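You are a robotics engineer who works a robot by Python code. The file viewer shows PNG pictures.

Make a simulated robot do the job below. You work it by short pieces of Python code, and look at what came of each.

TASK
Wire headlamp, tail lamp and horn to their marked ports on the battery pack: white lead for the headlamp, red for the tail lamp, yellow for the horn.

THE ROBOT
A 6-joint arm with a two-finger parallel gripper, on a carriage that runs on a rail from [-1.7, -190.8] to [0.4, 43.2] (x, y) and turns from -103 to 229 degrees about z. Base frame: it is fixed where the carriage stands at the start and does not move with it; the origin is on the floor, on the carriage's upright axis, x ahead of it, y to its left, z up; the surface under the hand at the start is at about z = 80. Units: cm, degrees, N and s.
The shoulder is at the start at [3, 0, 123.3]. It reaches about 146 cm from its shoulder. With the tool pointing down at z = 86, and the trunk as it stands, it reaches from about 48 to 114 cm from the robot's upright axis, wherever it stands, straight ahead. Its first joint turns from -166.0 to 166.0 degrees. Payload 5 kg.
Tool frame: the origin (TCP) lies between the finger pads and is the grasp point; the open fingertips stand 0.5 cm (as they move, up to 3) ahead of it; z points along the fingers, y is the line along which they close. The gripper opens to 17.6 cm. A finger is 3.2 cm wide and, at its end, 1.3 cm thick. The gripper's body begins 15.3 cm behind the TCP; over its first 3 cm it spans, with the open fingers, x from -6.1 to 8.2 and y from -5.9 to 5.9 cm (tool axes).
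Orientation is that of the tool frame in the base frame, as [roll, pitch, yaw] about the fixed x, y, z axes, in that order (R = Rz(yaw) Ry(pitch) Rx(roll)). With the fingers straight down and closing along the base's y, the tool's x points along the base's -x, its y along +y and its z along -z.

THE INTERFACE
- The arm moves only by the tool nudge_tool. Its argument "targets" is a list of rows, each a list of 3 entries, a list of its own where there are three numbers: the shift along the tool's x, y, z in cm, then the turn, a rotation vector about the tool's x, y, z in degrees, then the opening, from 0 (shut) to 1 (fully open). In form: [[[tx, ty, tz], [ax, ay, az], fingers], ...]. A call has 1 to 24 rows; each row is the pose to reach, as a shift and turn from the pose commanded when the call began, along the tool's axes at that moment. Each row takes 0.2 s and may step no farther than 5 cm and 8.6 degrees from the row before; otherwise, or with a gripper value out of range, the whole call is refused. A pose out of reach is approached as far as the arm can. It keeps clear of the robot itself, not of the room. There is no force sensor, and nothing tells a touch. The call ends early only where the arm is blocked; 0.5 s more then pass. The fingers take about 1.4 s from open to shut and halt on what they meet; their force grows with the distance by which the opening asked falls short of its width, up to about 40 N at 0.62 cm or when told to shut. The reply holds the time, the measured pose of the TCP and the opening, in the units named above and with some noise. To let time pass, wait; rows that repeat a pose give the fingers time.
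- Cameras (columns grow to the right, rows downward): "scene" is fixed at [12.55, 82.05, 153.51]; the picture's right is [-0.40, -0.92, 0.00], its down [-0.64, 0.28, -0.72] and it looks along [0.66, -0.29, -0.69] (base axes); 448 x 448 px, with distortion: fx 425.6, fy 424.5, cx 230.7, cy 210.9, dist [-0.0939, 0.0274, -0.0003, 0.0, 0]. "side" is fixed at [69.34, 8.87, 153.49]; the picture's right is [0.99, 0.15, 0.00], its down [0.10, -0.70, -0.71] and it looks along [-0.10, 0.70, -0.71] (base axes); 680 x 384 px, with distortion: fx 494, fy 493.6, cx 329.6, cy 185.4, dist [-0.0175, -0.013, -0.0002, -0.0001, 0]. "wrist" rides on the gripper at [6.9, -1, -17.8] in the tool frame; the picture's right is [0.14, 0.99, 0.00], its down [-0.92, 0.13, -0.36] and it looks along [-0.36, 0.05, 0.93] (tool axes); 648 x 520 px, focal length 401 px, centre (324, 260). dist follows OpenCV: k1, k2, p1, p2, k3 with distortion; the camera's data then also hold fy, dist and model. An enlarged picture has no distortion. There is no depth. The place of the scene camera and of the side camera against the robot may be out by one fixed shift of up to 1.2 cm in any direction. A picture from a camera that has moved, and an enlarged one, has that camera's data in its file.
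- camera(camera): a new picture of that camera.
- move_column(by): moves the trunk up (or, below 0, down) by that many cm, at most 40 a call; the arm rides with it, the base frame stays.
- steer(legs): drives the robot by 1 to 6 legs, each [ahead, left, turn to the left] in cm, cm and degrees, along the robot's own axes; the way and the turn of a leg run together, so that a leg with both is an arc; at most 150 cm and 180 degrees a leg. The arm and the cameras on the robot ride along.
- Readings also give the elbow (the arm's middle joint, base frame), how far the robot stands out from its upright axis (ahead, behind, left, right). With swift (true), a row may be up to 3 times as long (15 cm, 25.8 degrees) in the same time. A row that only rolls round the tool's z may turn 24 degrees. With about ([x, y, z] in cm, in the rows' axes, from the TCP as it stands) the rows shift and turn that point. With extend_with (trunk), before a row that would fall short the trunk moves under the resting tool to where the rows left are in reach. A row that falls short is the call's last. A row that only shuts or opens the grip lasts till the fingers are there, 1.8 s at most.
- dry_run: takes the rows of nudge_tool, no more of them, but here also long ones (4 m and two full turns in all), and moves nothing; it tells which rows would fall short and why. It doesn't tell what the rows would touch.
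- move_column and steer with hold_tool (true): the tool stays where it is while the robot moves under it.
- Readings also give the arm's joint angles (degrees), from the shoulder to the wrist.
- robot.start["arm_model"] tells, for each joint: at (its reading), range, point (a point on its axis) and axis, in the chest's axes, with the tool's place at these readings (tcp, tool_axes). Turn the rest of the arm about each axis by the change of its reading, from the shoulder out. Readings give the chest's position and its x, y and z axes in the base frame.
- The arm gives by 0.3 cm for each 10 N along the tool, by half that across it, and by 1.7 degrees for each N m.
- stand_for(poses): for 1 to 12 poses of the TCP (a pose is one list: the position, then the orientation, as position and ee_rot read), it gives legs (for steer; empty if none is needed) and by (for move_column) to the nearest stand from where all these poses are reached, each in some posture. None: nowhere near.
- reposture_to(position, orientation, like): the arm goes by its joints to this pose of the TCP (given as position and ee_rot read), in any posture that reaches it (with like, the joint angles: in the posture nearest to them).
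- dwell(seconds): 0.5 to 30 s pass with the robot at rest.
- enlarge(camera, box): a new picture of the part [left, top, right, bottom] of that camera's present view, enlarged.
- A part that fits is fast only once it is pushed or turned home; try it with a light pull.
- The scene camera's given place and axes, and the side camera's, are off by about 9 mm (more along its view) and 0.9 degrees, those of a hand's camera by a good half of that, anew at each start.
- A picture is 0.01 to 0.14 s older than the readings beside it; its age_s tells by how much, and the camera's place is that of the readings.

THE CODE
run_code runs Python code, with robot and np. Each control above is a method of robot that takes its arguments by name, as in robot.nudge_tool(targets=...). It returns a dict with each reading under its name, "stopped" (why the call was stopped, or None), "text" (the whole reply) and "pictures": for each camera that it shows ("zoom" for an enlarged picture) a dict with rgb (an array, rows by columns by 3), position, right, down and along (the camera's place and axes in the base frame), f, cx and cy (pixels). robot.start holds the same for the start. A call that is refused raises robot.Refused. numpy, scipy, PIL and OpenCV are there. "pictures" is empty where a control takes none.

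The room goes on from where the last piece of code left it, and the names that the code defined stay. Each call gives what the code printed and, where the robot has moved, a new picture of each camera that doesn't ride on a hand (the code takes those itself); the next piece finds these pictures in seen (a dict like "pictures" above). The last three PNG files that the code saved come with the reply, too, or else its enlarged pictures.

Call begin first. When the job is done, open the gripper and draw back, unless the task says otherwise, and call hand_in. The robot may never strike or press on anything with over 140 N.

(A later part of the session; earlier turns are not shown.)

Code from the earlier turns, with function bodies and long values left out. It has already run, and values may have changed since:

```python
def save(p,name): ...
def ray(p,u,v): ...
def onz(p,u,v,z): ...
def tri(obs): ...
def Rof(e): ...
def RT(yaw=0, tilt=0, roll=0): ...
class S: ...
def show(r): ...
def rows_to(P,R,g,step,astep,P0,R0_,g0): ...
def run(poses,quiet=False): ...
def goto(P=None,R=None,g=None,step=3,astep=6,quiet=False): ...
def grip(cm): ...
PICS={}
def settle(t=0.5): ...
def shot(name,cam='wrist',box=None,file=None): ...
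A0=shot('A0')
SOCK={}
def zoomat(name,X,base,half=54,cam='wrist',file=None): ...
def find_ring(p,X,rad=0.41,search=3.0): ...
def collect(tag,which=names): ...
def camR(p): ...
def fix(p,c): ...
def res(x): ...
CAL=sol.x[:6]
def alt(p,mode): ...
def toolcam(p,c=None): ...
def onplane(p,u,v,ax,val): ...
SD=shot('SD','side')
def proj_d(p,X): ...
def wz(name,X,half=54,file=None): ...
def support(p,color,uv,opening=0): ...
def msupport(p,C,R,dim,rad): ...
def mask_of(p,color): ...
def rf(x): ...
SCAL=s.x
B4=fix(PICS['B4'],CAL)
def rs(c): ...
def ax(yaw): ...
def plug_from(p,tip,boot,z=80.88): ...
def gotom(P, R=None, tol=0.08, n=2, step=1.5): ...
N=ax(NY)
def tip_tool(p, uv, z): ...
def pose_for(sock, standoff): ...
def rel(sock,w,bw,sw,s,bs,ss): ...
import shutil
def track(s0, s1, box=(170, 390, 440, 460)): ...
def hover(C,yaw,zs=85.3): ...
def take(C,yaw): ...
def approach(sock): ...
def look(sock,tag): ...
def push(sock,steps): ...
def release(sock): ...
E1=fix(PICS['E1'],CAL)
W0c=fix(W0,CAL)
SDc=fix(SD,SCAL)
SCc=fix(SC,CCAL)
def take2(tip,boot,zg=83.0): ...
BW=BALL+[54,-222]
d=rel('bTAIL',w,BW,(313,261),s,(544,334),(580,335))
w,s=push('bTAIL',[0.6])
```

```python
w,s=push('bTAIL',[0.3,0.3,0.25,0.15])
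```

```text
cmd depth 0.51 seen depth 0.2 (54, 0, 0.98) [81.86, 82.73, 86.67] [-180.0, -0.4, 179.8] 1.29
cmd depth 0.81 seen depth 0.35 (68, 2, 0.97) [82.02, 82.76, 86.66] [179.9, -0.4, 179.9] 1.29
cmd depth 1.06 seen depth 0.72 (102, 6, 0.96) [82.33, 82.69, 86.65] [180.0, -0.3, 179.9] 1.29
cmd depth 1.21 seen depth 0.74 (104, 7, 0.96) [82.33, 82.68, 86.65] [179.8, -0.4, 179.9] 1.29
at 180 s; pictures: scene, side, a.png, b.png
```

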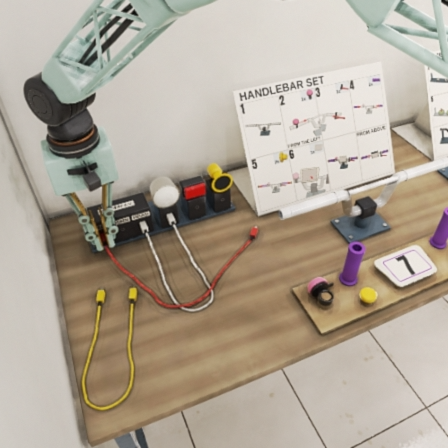

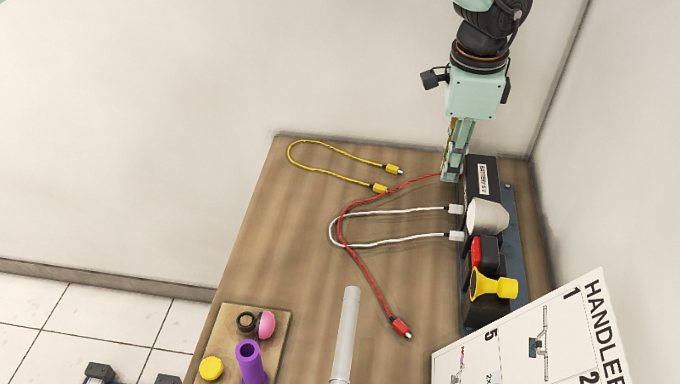

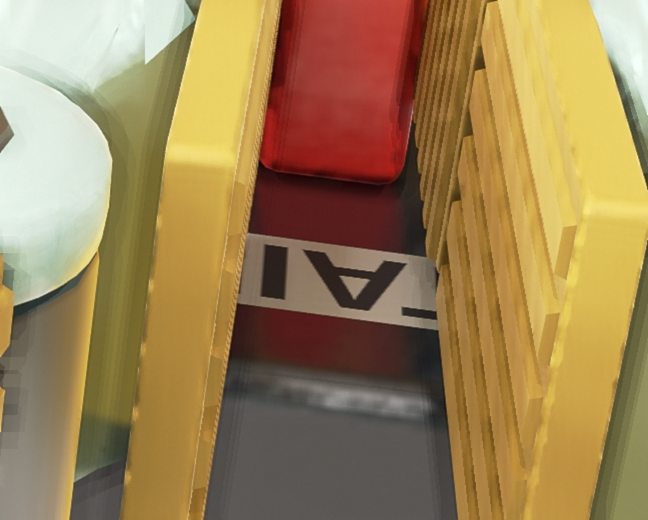

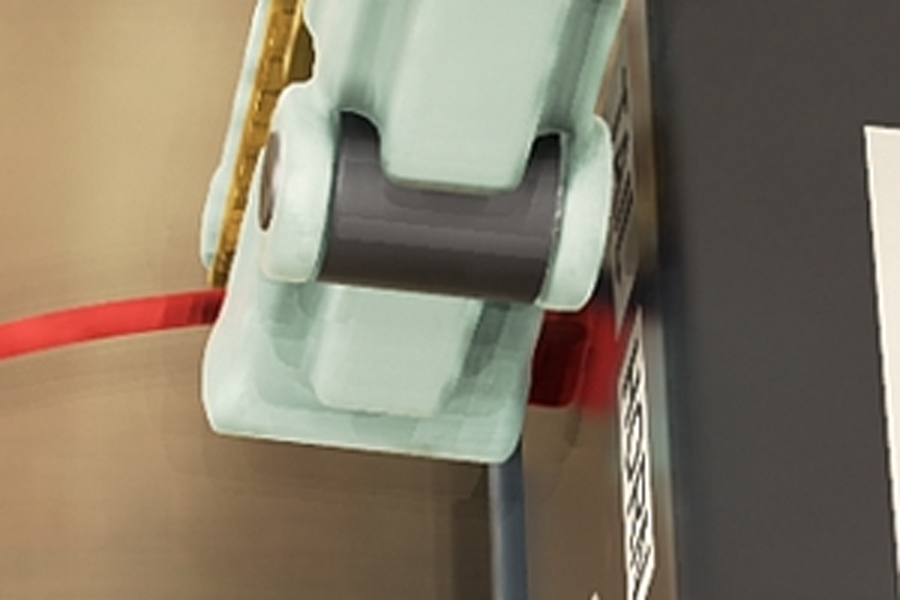

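```python
w,s=push('bTAIL',[-0.45,-0.2,0.55,-0.3])
release('bTAIL')
goto([77,70,99],quiet=True)
zoomat('chk',SOCK['bHORN']-N*1.5,fix(SD,SCAL),57,'side','c.png')
goto([75,55,99],RT(-20),g=0.3,quiet=True); show(settle())
b=shot('H0',file='a.png')
wz('r1',[74.6,50.3,80.9],file='b.png');
```

```text
cmd depth 0.76 seen depth 0.74 (104, 9, 0.96) [82.32, 82.67, 86.64] [179.7, -0.1, 179.9] 1.29
cmd depth 0.56 seen depth 0.72 (102, 9, 0.96) [82.31, 82.67, 86.63] [179.7, 0.2, 180.0] 1.29
cmd depth 1.11 seen depth 0.74 (104, 7, 0.96) [82.33, 82.68, 86.65] [179.8, -0.4, -179.9] 1.29
cmd depth 0.81 seen depth 0.73 (103, 8, 0.96) [82.32, 82.68, 86.64] [179.8, -0.1, -180.0] 1.29
t 191.4 pos [75.0, 55.02, 99.0] rot [-180.0, -0.1, 160.2] gap 5.28 cmd [75. 55. 99.] stop None J [-24.9, 43.2, 0.0, 100.6, 0.1, 36.3, 44.5]
at 191 s; pictures: scene, side, c.png, a.png, b.png
```

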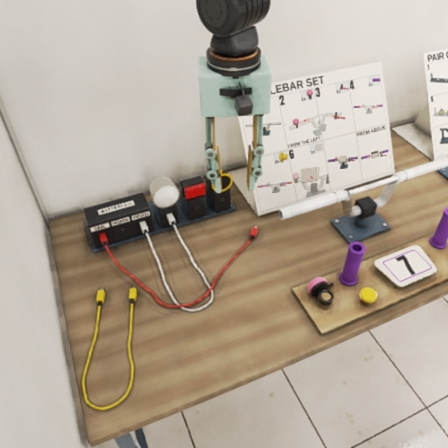

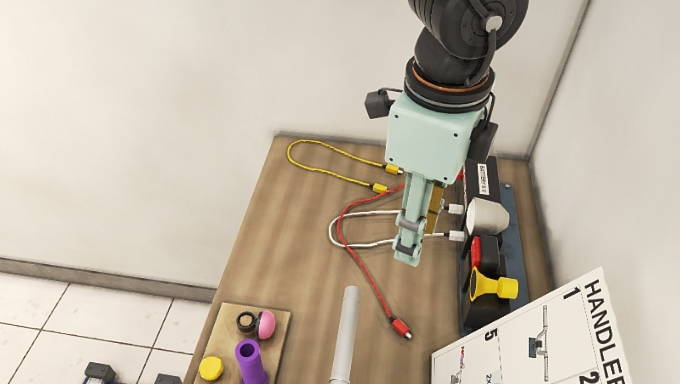

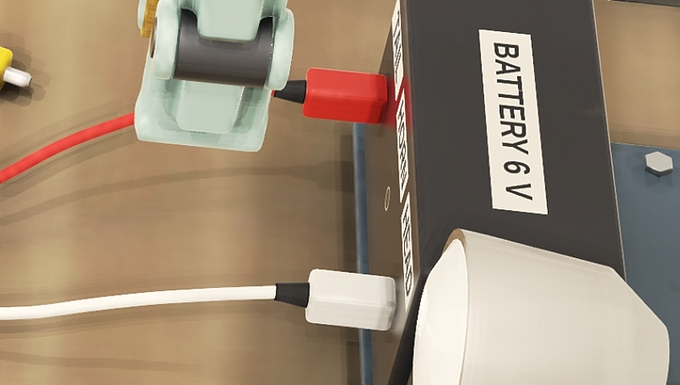

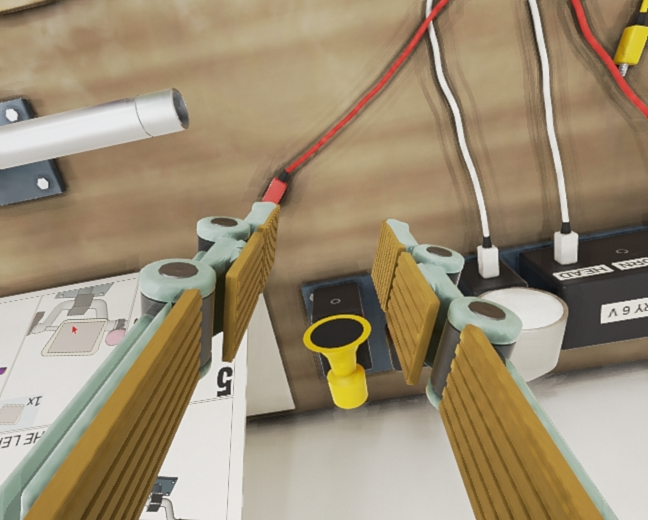

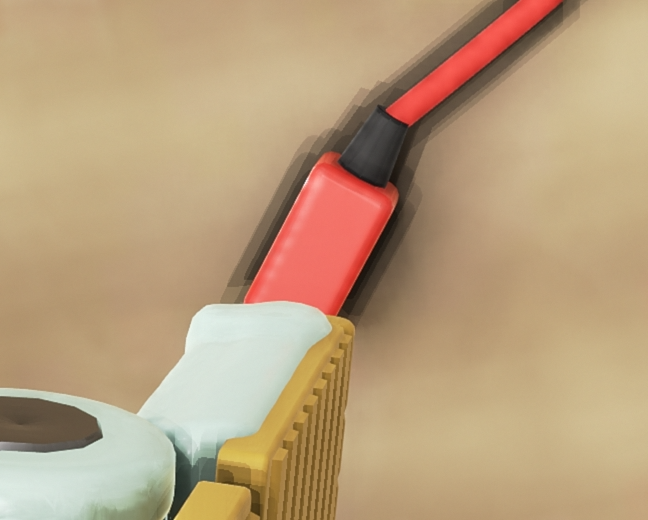

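```python
H0=fix(PICS['H0'],CAL)
print('bar end',tri([(W0c,266,246),(E1,108,138),(fix(A0,CAL),77,198),(B4,118,404),(H0,181,109)]))
print('bar edges',[onz(H0,*uv,92.65) for uv in [(187,129),(172,89),(10,167),(0,123)]])
goto([76,52,99],RT(-30),g=0.3,quiet=True); show(settle())
b=shot('H1',file='a.png')
wz('r1',[74.6,50.3,80.9],file='b.png');
```

```text
bar end (array([66.88, 48.41, 92.7 ]), [0.031, 0.124, 0.193, 0.067, 0.168])
bar edges [array([67.82, 48.29, 92.65]), array([65.66, 48.15, 92.65]), array([67.77, 37.44, 92.65]), array([65.41, 38.05, 92.65])]
t 192.7 pos [75.96, 51.99, 99.01] rot [-179.9, -0.1, 149.8] gap 5.28 cmd [76. 52. 99.] stop None J [-22.5, 43.1, 0.0, 100.9, 0.1, 36.2, 52.5]
at 193 s; pictures: scene, side, a.png, b.png
```

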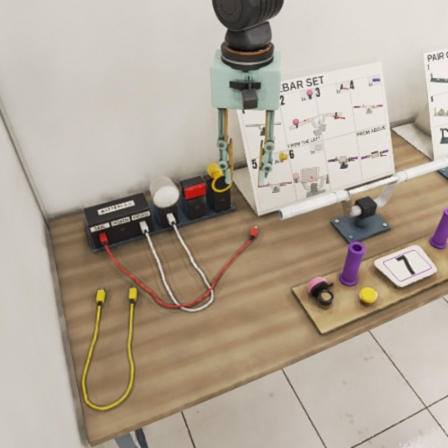

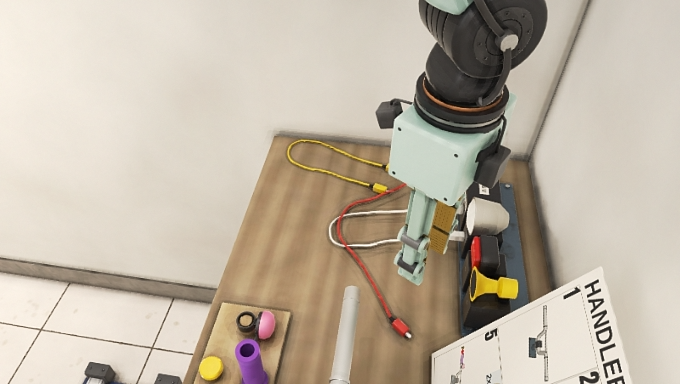

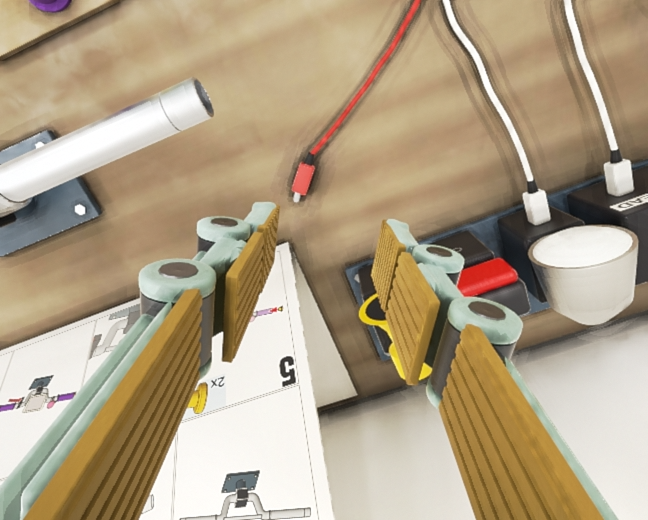

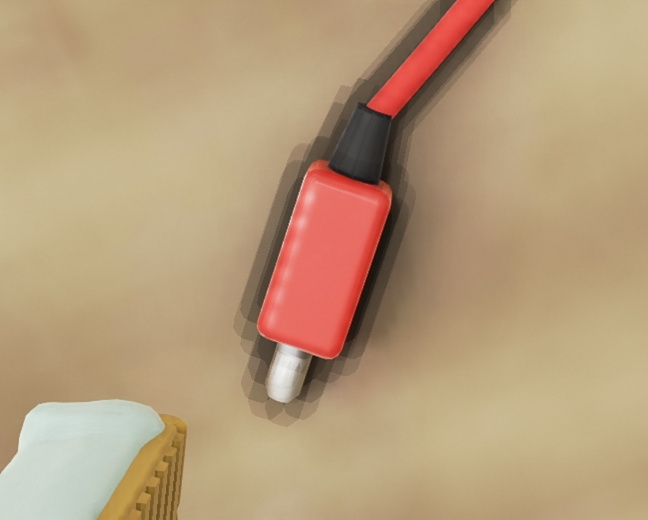

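```python
C,yaw=plug_from(PICS['r1'],(279,402),(376,110))
G=C-1.1*ax(yaw); print(G)
goto([G[0],G[1],99],RT(yaw),g=2.8/17.6,quiet=True)
goto([G[0],G[1],91],step=1.5,quiet=True); show(settle())
shot('x','side',[300,180,470,360],'b.png'); shot('x','scene',[200,100,340,260],'c.png'); shot('x',file='a.png');
```

```text
tip [76.29 48.84 80.88] len 4.53 yaw -41.4 centre [74.6  50.33 80.88]  rel tool [ 0.31 -2.09 18.13]
[73.77 51.06 80.88]
t 195.6 pos [74.01, 51.23, 90.9] rot [179.9, 0.0, 138.6] gap 2.75 cmd [73.77 51.06 91.  ] stop None J [-22.6, 47.4, 0.0, 105.2, 0.2, 27.3, 63.6]
at 196 s; pictures: scene, side, b.png, c.png, a.png
```

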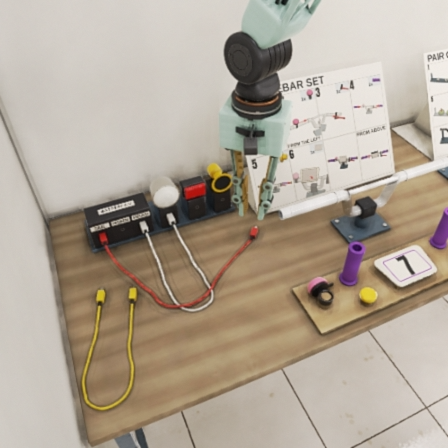

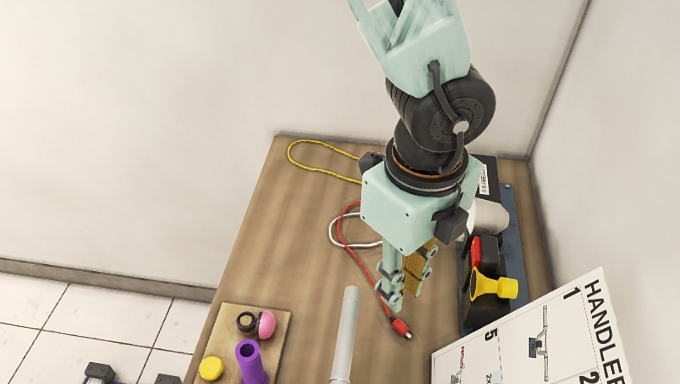

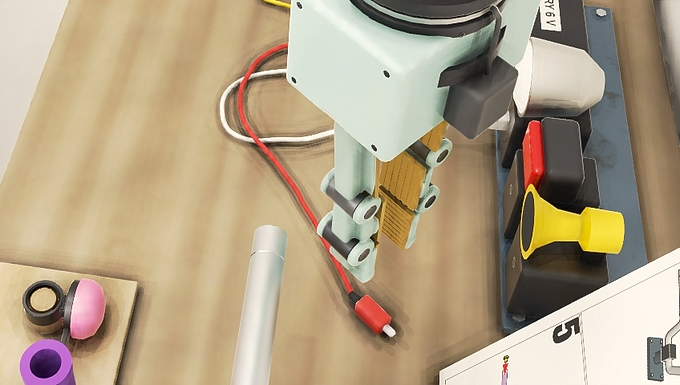

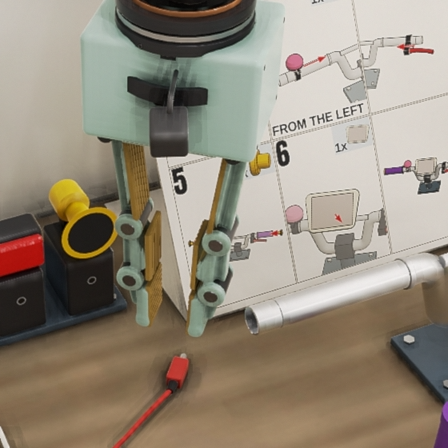

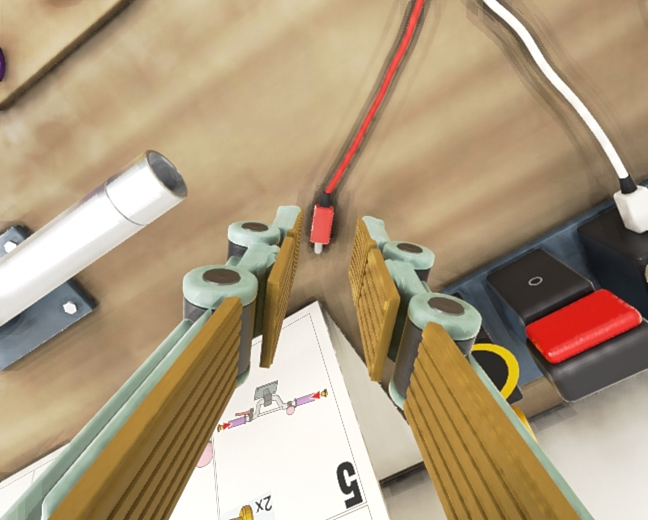

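```python
goto([G[0]-0.1,G[1],85.25],step=1.2,quiet=True); show(settle())
shot('x','side',[300,180,470,360],'b.png'); shot('g0','wrist',[260,190,410,310],'a.png');
```

```text
t 197.5 pos [73.74, 50.94, 85.17] rot [179.9, 0.0, 138.6] gap 2.75 cmd [73.67 51.06 85.25] stop None J [-22.5, 51.7, 0.0, 105.3, 0.2, 22.9, 63.5]
at 197 s; pictures: scene, side, b.png, a.png
```

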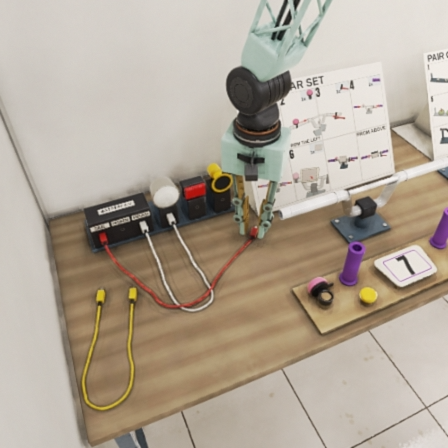

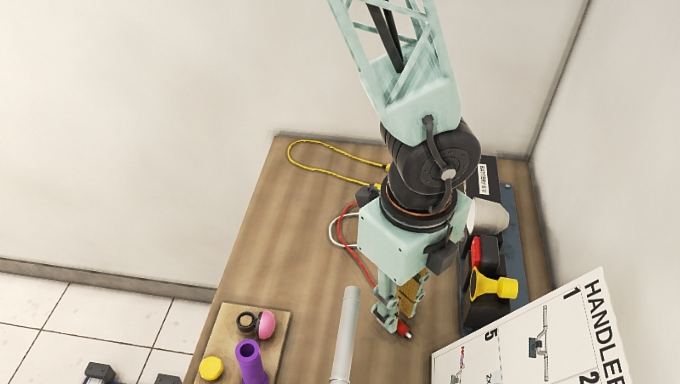

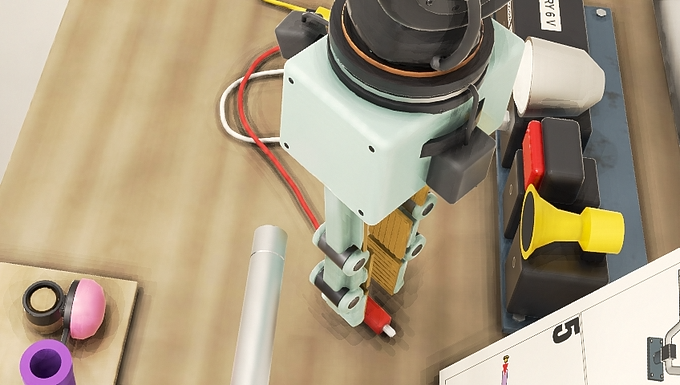

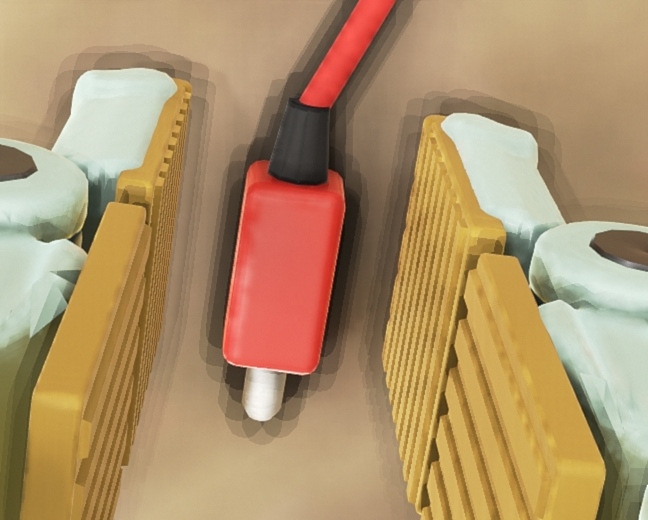

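```python
take2((260,421),(310,103),zg=83.05)
```

```text
len 4.56 centre in tool [-1.26  0.06  4.29] yaw -41.5 shift [ 0.17 -0.06  0.  ]
t 199.1 pos [74.0, 50.8, 82.97] rot [179.9, 0.0, 138.6] gap 2.75 cmd [73.84 51.   83.  ] stop None J [-22.4, 53.5, 0.0, 104.8, 0.2, 21.6, 63.4]
t 202.2 pos [73.94, 50.93, 86.88] rot [179.9, 0.0, 138.6] gap 1.3 cmd [73.84 51.   86.9 ] stop None J [-22.4, 50.4, 0.0, 105.1, 0.2, 24.4, 63.4]
at 202 s; pictures: scene, side, a.png, b.png, c.png
```

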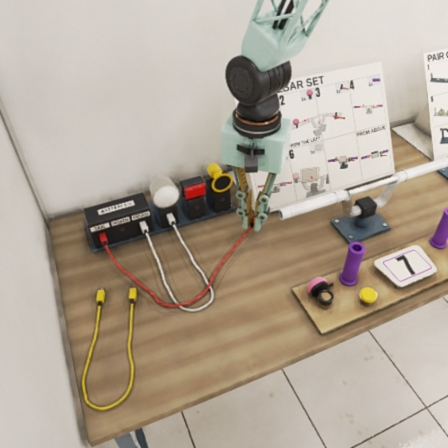

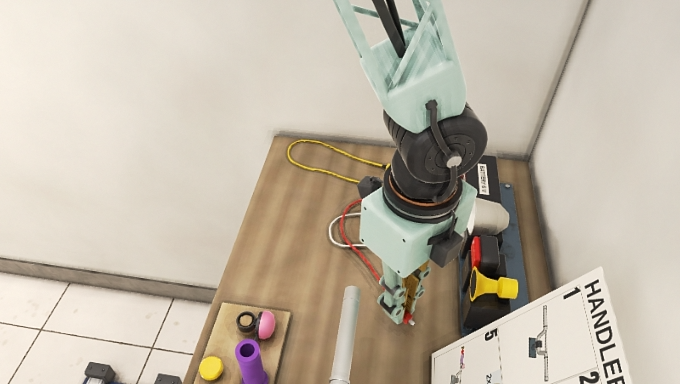

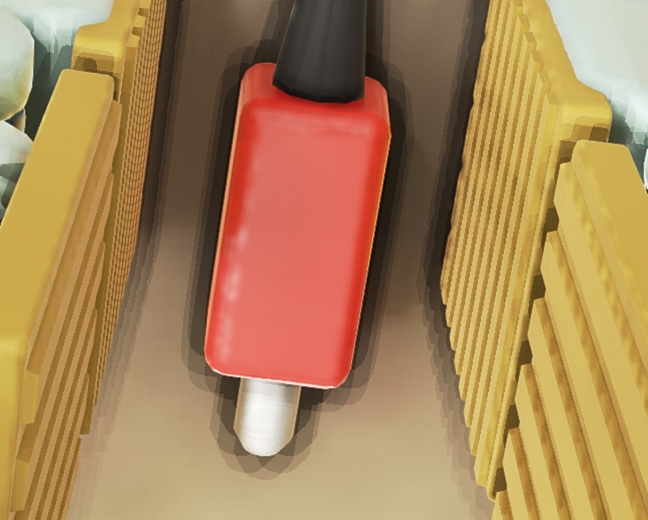

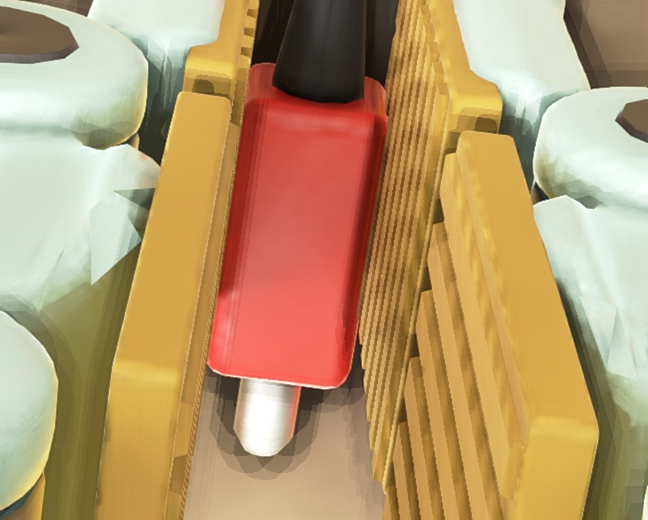

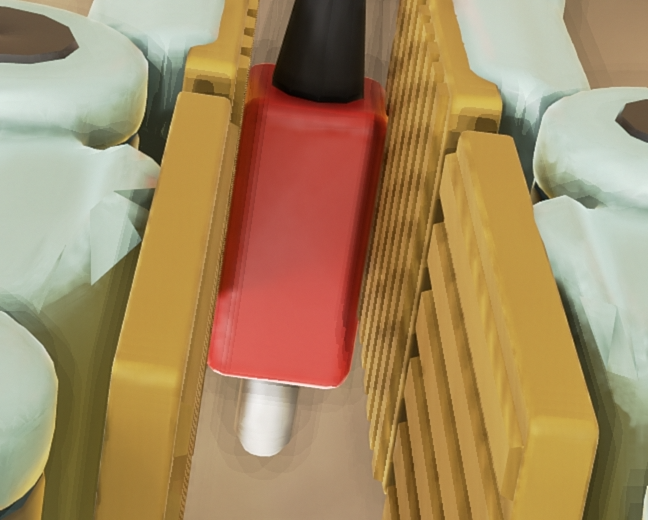

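```python
BALL=np.array([265,426]); TB=tip_tool(PICS['g4'],BALL,2.12); print(TB); BW=BALL+[54,-222]
goto([77,56,87.5],RT(-15),step=1.5,astep=4,quiet=True)
approach('tail')
w,s=look('tail','h1')
```

```text
[-3.04 -0.04  2.12]
t 206.9 pos [80.84, 60.31, 86.66] rot [179.8, 0.0, 179.7] gap 1.32 cmd [80.71 60.39 86.76] stop None J [-26.4, 55.7, 0.0, 89.6, 0.2, 34.5, 26.5]
at 207 s; pictures: scene, side, a.png, b.png
```

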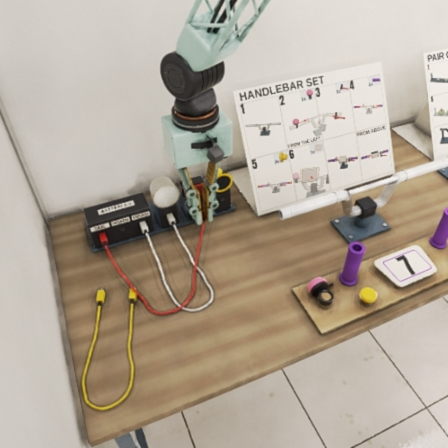

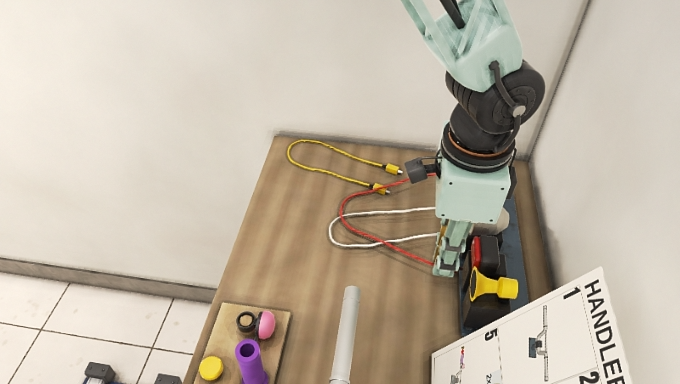

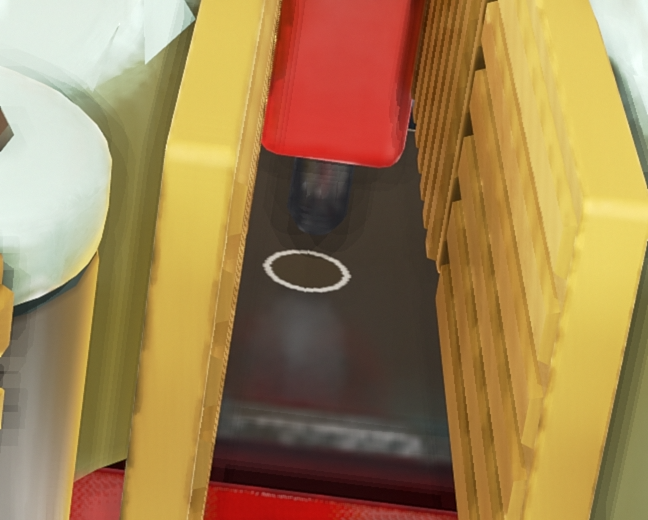

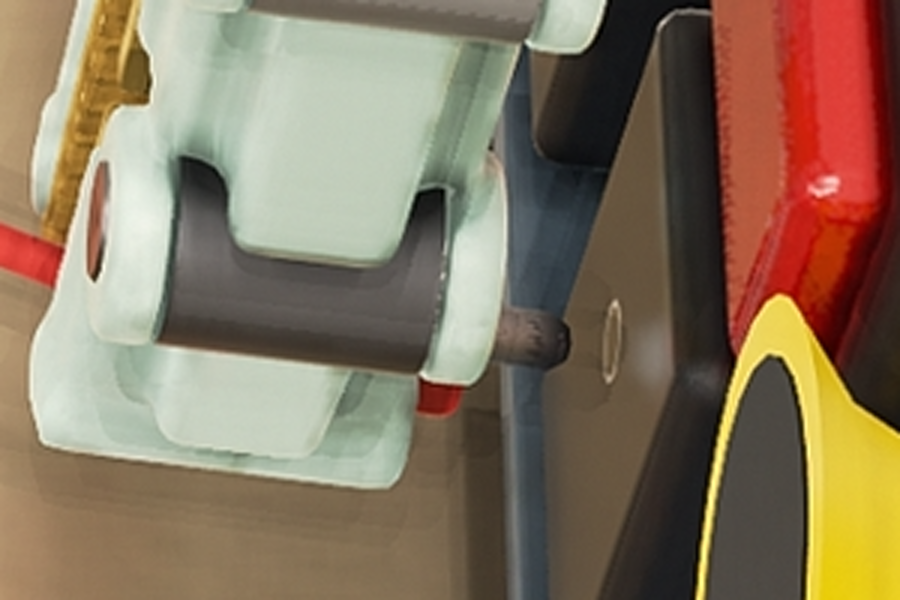

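```python
d=rel('tail',w,BW,(307,271),s,(542,339),(611,342))
goto(S.P+[-d[0]-0.35,-d[1],-d[2]*0.9],quiet=True); show(settle())
w,s=look('tail','h2')
```

```text
ball - socket [-0.62  0.03 -0.13] res [ 0.08  0.38 -0.36  0.18]
t 208.0 pos [81.1, 60.36, 86.9] rot [179.8, -0.1, 179.7] gap 1.32 cmd [80.97 60.36 86.88] stop None J [-26.4, 55.8, 0.0, 89.3, 0.2, 34.8, 26.4]
at 208 s; pictures: scene, side, a.png, b.png
```

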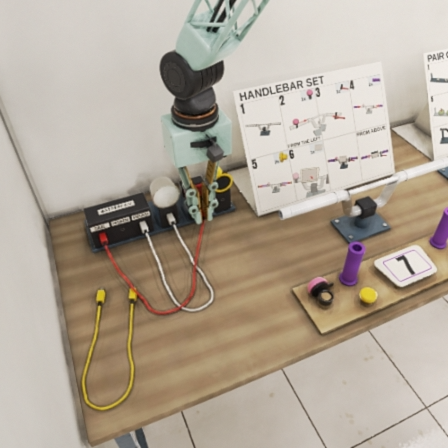

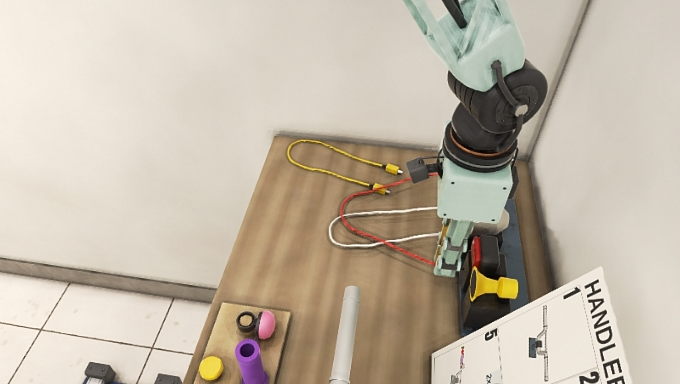

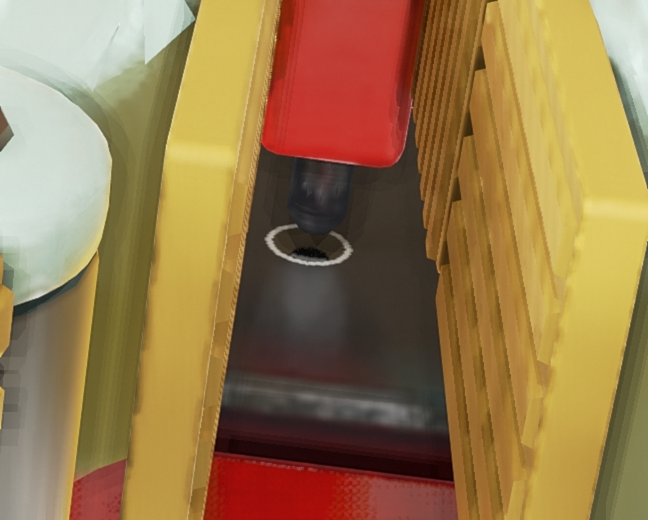

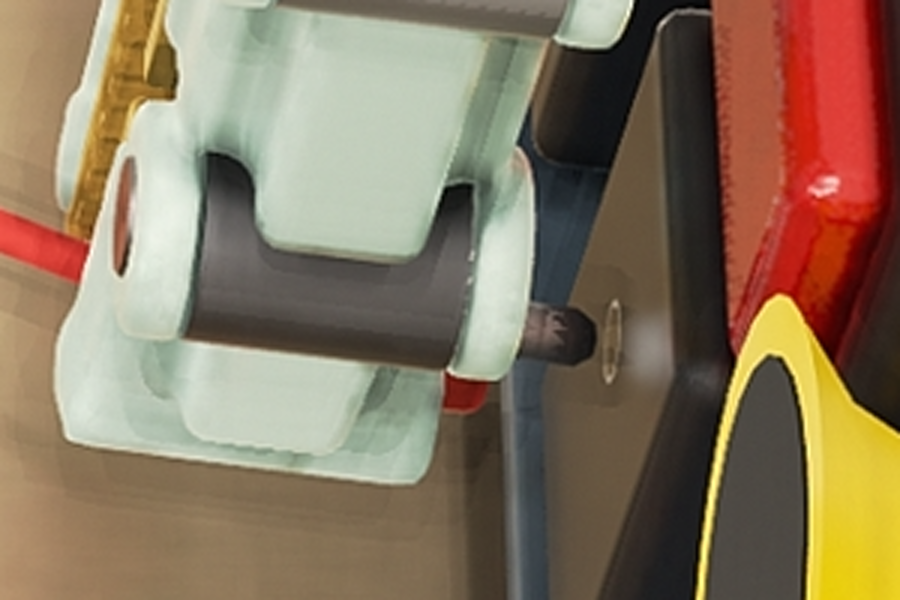

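```python
d=rel('tail',w,BW,(309,244.5),s,(568,335.5),(611,342))
d0=d.copy(); s0=s; bx=(65,360,220,465)
goto(S.P+[0,-d[1],-d[2]*0.8],quiet=True)
w,s=push('tail',[0.6]); shutil.copy('a.png','c.png')
```

```text
ball - socket [-0.39  0.04 -0.04] res [ 0.07  0.33 -0.31  0.16]
cmd depth 0.21 seen depth 0.08 (51, 5, 0.99) [81.65, 60.25, 86.88] [179.9, -0.1, 179.6] 1.28
at 210 s; pictures: scene, side, a.png, b.png, c.png
```

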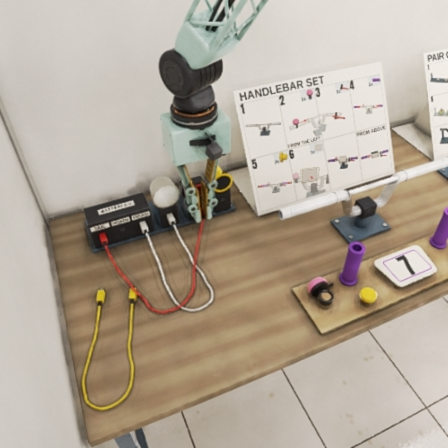

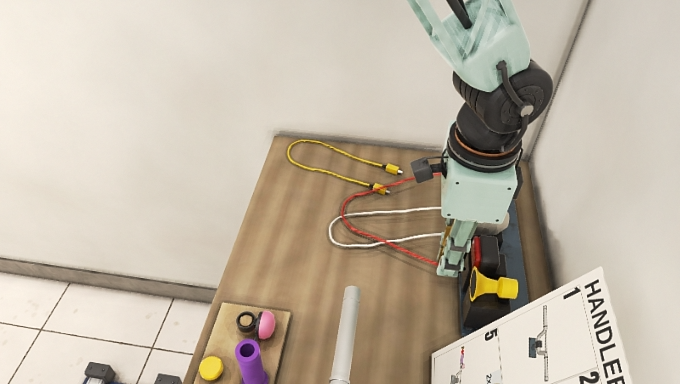

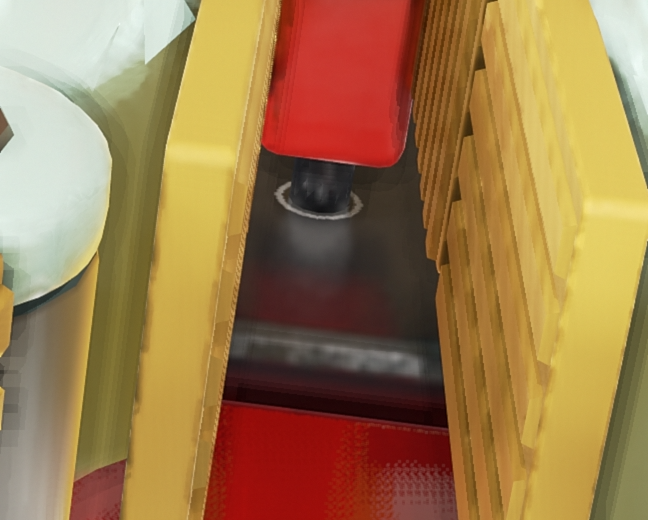

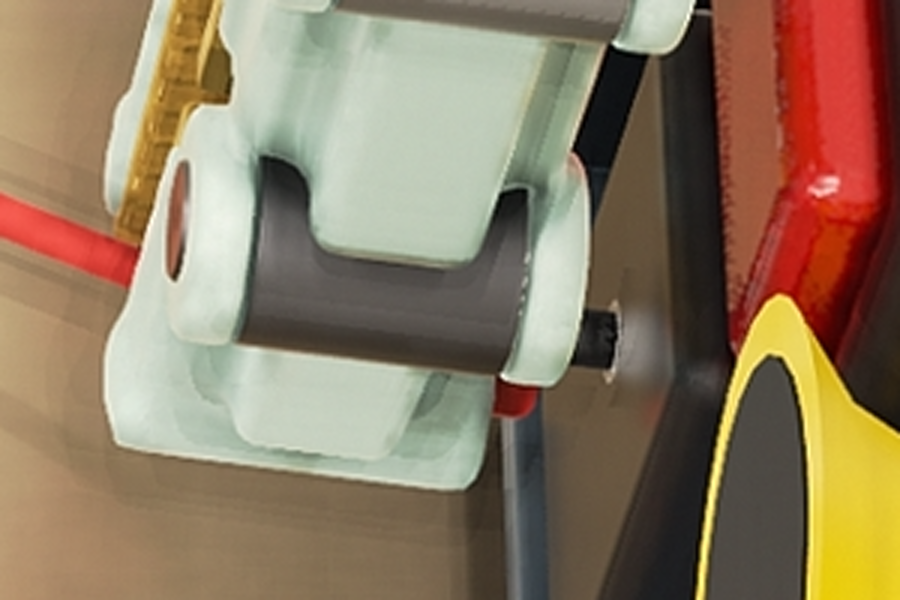

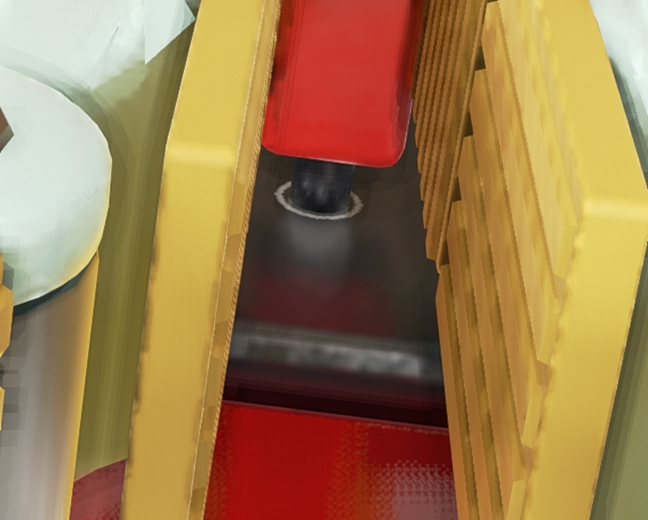

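```python
w,s=push('tail',[0.3,0.3,0.22,0.15,-0.45,-0.2])
```

```text
cmd depth 0.51 seen depth 0.21 (66, 7, 0.98) [81.68, 60.27, 86.99] [179.8, -0.2, 179.6] 1.28
cmd depth 0.81 seen depth 0.33 (79, 7, 0.98) [81.84, 60.22, 86.83] [179.9, -0.7, 179.6] 1.28
cmd depth 1.03 seen depth 0.71 (120, 14, 0.98) [82.16, 60.29, 86.81] [179.9, -0.6, 179.8] 1.28
cmd depth 1.18 seen depth 0.78 (127, 14, 0.98) [82.18, 60.28, 86.91] [-180.0, -0.6, 179.7] 1.28
cmd depth 0.73 seen depth 0.76 (125, 17, 0.99) [82.16, 60.27, 86.89] [180.0, 0.0, 179.8] 1.28
cmd depth 0.53 seen depth 0.73 (122, 17, 0.98) [82.15, 60.28, 86.88] [179.9, 0.2, 179.8] 1.28
at 217 s; pictures: scene, side, a.png, b.png
```

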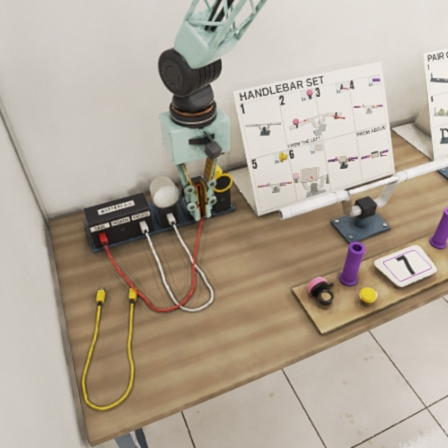

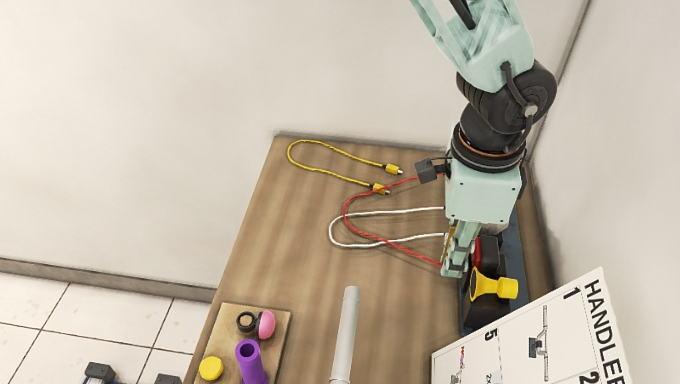

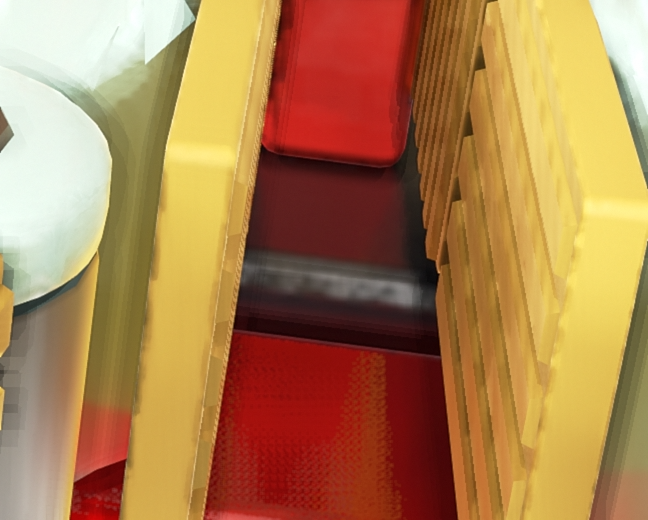

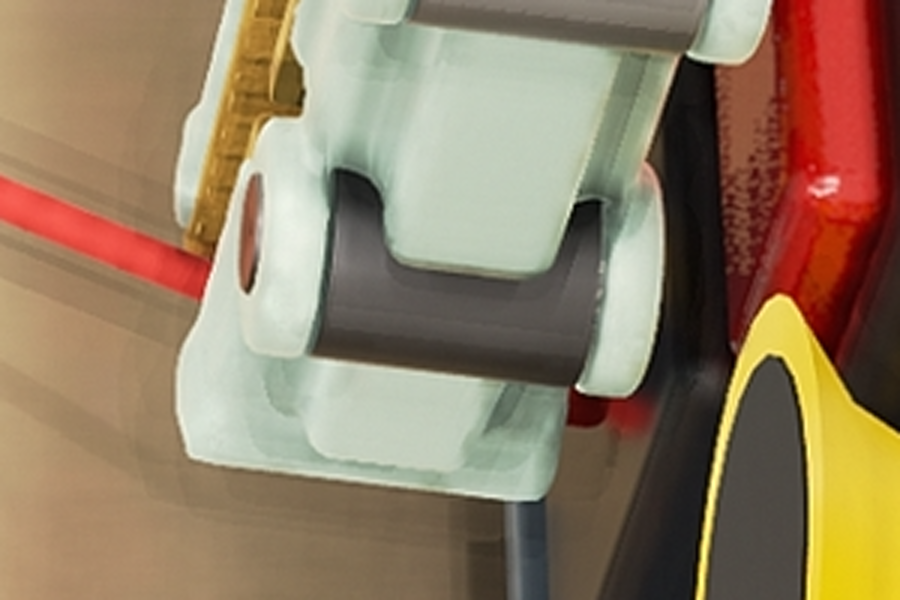

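```python
w,s=push('tail',[0.6,-0.3])
release('tail')
goto([70,78,99],quiet=True); goto([66,81,93],RT(-20),g=0.4,quiet=True); show(settle())
b=shot('Y0',file='a.png')
wz('y1',[67.5,82,80.9],half=80,file='b.png');
shot('x','side',[330,150,490,300],'c.png');
```

```text
cmd depth 1.13 seen depth 0.78 (127, 14, 0.98) [82.18, 60.29, 86.91] [-179.9, -0.5, 179.7] 1.28
cmd depth 0.83 seen depth 0.77 (126, 15, 0.98) [82.17, 60.29, 86.9] [179.9, -0.3, 179.7] 1.28
t 226.0 pos [66.03, 81.04, 92.98] rot [-179.9, 0.1, 160.1] gap 6.94 cmd [66. 81. 93.] stop None J [-43.4, 51.4, 0.0, 90.0, -0.3, 38.7, 63.5]
at 226 s; pictures: scene, side, a.png, b.png, c.png
```

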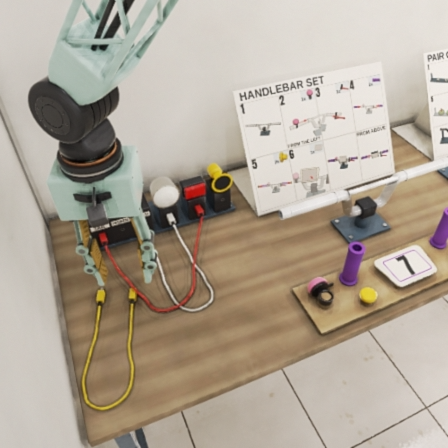

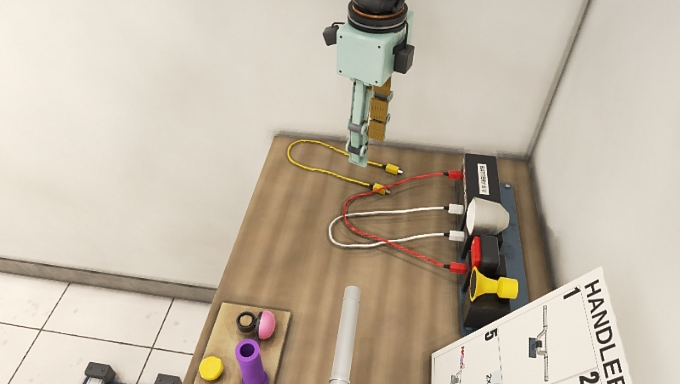

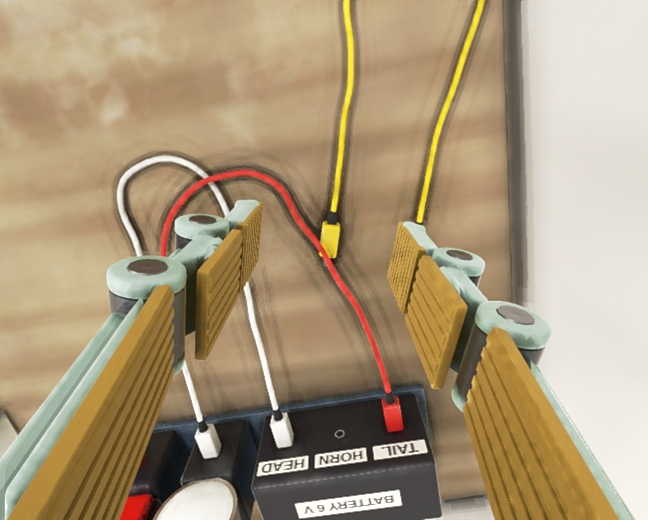

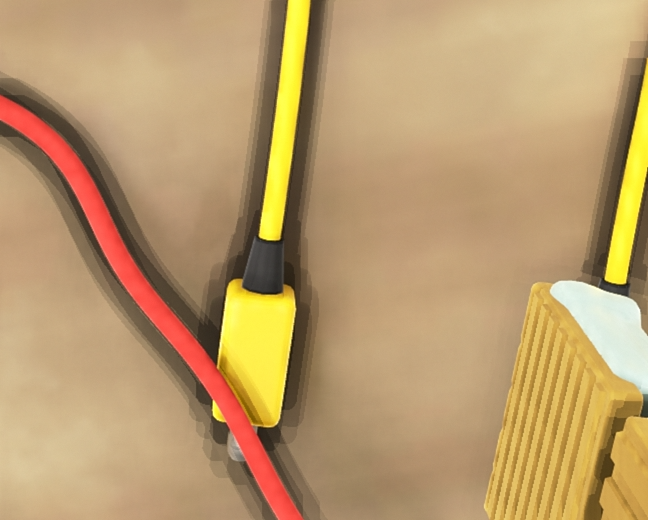

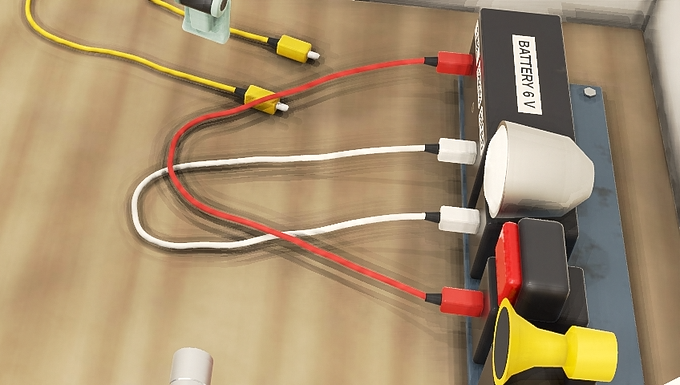

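```python
q=fix(PICS['y1'],CAL); Y0=fix(PICS['Y0'],CAL)
C,yaw=plug_from(PICS['y1'],(238,461),(271,239))
print('cable',[onz(q,*uv,80.65) for uv in [(277,190),(284,130),(291,70),(298,5)]])
print('red',[onz(q,*uv,81.2) for uv in [(20,112),(80,185),(125,270),(190,350)]])
A0c=fix(A0,CAL); print('loop',[onz(A0c,*uv,80.5) for uv in [(510,100),(540,55),(580,38),(605,55),(610,85)]])
print('table edge',onz(SCc,90,443,80.2),onz(SCc,250,375,80.2),onz(SDc,274,136,80.2),onz(SDc,240,225,80.2))
Pn=onz(q,284,130,80.65)
goto([Pn[0],Pn[1],90],RT(yaw),g=1.8/17.6,quiet=True); goto([Pn[0]-0.1,Pn[1],85],step=1.5,quiet=True); show(settle())
shot('x','wrist',[240,170,420,314],'a.png');
```

```text
tip [71.19 79.61 80.88] len 4.54 yaw -19.4 centre [69.07 80.36 80.88]  rel tool [-3.07  0.42 12.1 ]
cable [array([66.08, 81.4 , 80.65]), array([65.  , 81.74, 80.65]), array([63.96, 82.07, 80.65]), array([62.86, 82.41, 80.65])]
red [array([63.63, 77.15, 81.2 ]), array([65.14, 77.9 , 81.2 ]), array([66.87, 78.34, 81.2 ]), array([68.65, 79.2 , 81.2 ])]
loop [array([54.4 , 84.94, 80.5 ]), array([50.11, 86.54, 80.5 ]), array([48.17, 89.81, 80.5 ]), array([49.2 , 92.73, 80.5 ]), array([51.65, 94.27, 80.5 ])]
table edge [43.69 94.4  80.2 ] [44.07 65.7  80.2 ] [43.86 94.13 80.2 ] [43.53 67.33 80.2 ]
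t 228.8 pos [64.91, 81.69, 84.9] rot [179.8, 0.1, 160.4] gap 1.78 cmd [64.9  81.74 85.  ] stop None J [-44.2, 56.5, 0.0, 90.7, 0.0, 32.7, 63.7]
at 229 s; pictures: scene, side, a.png
```

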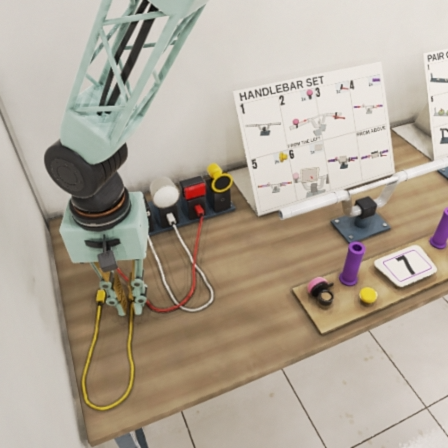

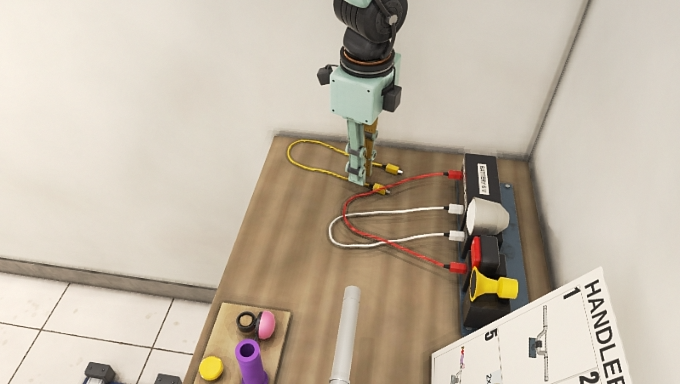

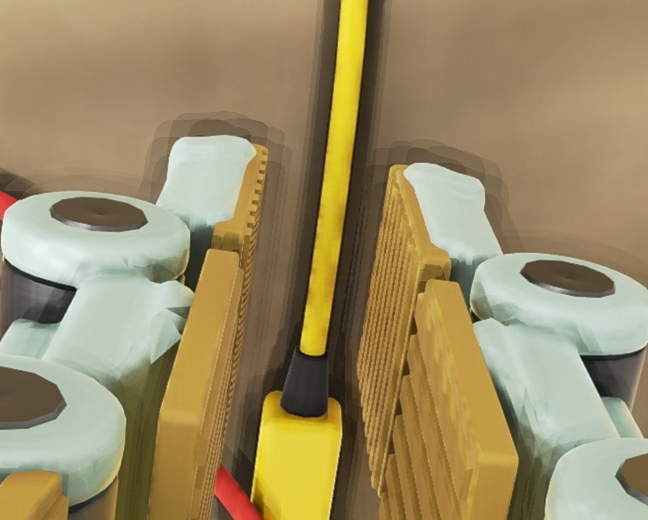

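```python
goto([S.P[0],S.P[1]+0.03,82.75],step=0.6,quiet=True); show(settle())
goto(g=0,quiet=True); show(settle())
goto(S.P-5.2*ax(yaw)+[0,0,0.15],step=0.7,quiet=True); show(settle())
shot('x','side',[270,120,470,260],'c.png')
goto(g=2.0/17.6,quiet=True); settle()
goto(S.P+[0,0,8],step=2,quiet=True)
goto([63.5,82,91],g=0.3,quiet=True); show(settle())
b=shot('Y1',file='a.png')
wz('y1',[64.2,82,80.9],half=70,file='b.png');
```

```text
t 230.5 pos [64.91, 81.67, 82.81] rot [179.9, 0.0, 160.4] gap 1.78 cmd [64.9  81.77 82.75] stop None J [-44.2, 58.1, 0.0, 90.3, -0.1, 31.6, 63.7]
t 232.1 pos [65.07, 81.74, 82.66] rot [179.9, 0.0, 160.4] gap 0.25 cmd [64.9  81.77 82.75] stop None J [-44.2, 58.1, 0.0, 90.2, -0.1, 31.6, 63.7]
t 234.7 pos [59.99, 83.4, 82.93] rot [179.9, 0.0, 160.4] gap 0.25 cmd [60.  83.5 82.9] stop None J [-47.4, 56.9, 0.0, 93.8, -0.1, 29.3, 66.9]
t 238.3 pos [63.46, 81.97, 91.0] rot [179.9, 0.2, 160.5] gap 5.23 cmd [63.5 82.  91. ] stop None J [-45.0, 52.0, 0.0, 92.2, 0.0, 35.7, 64.5]
at 238 s; pictures: scene, side, c.png, a.png, b.png
```

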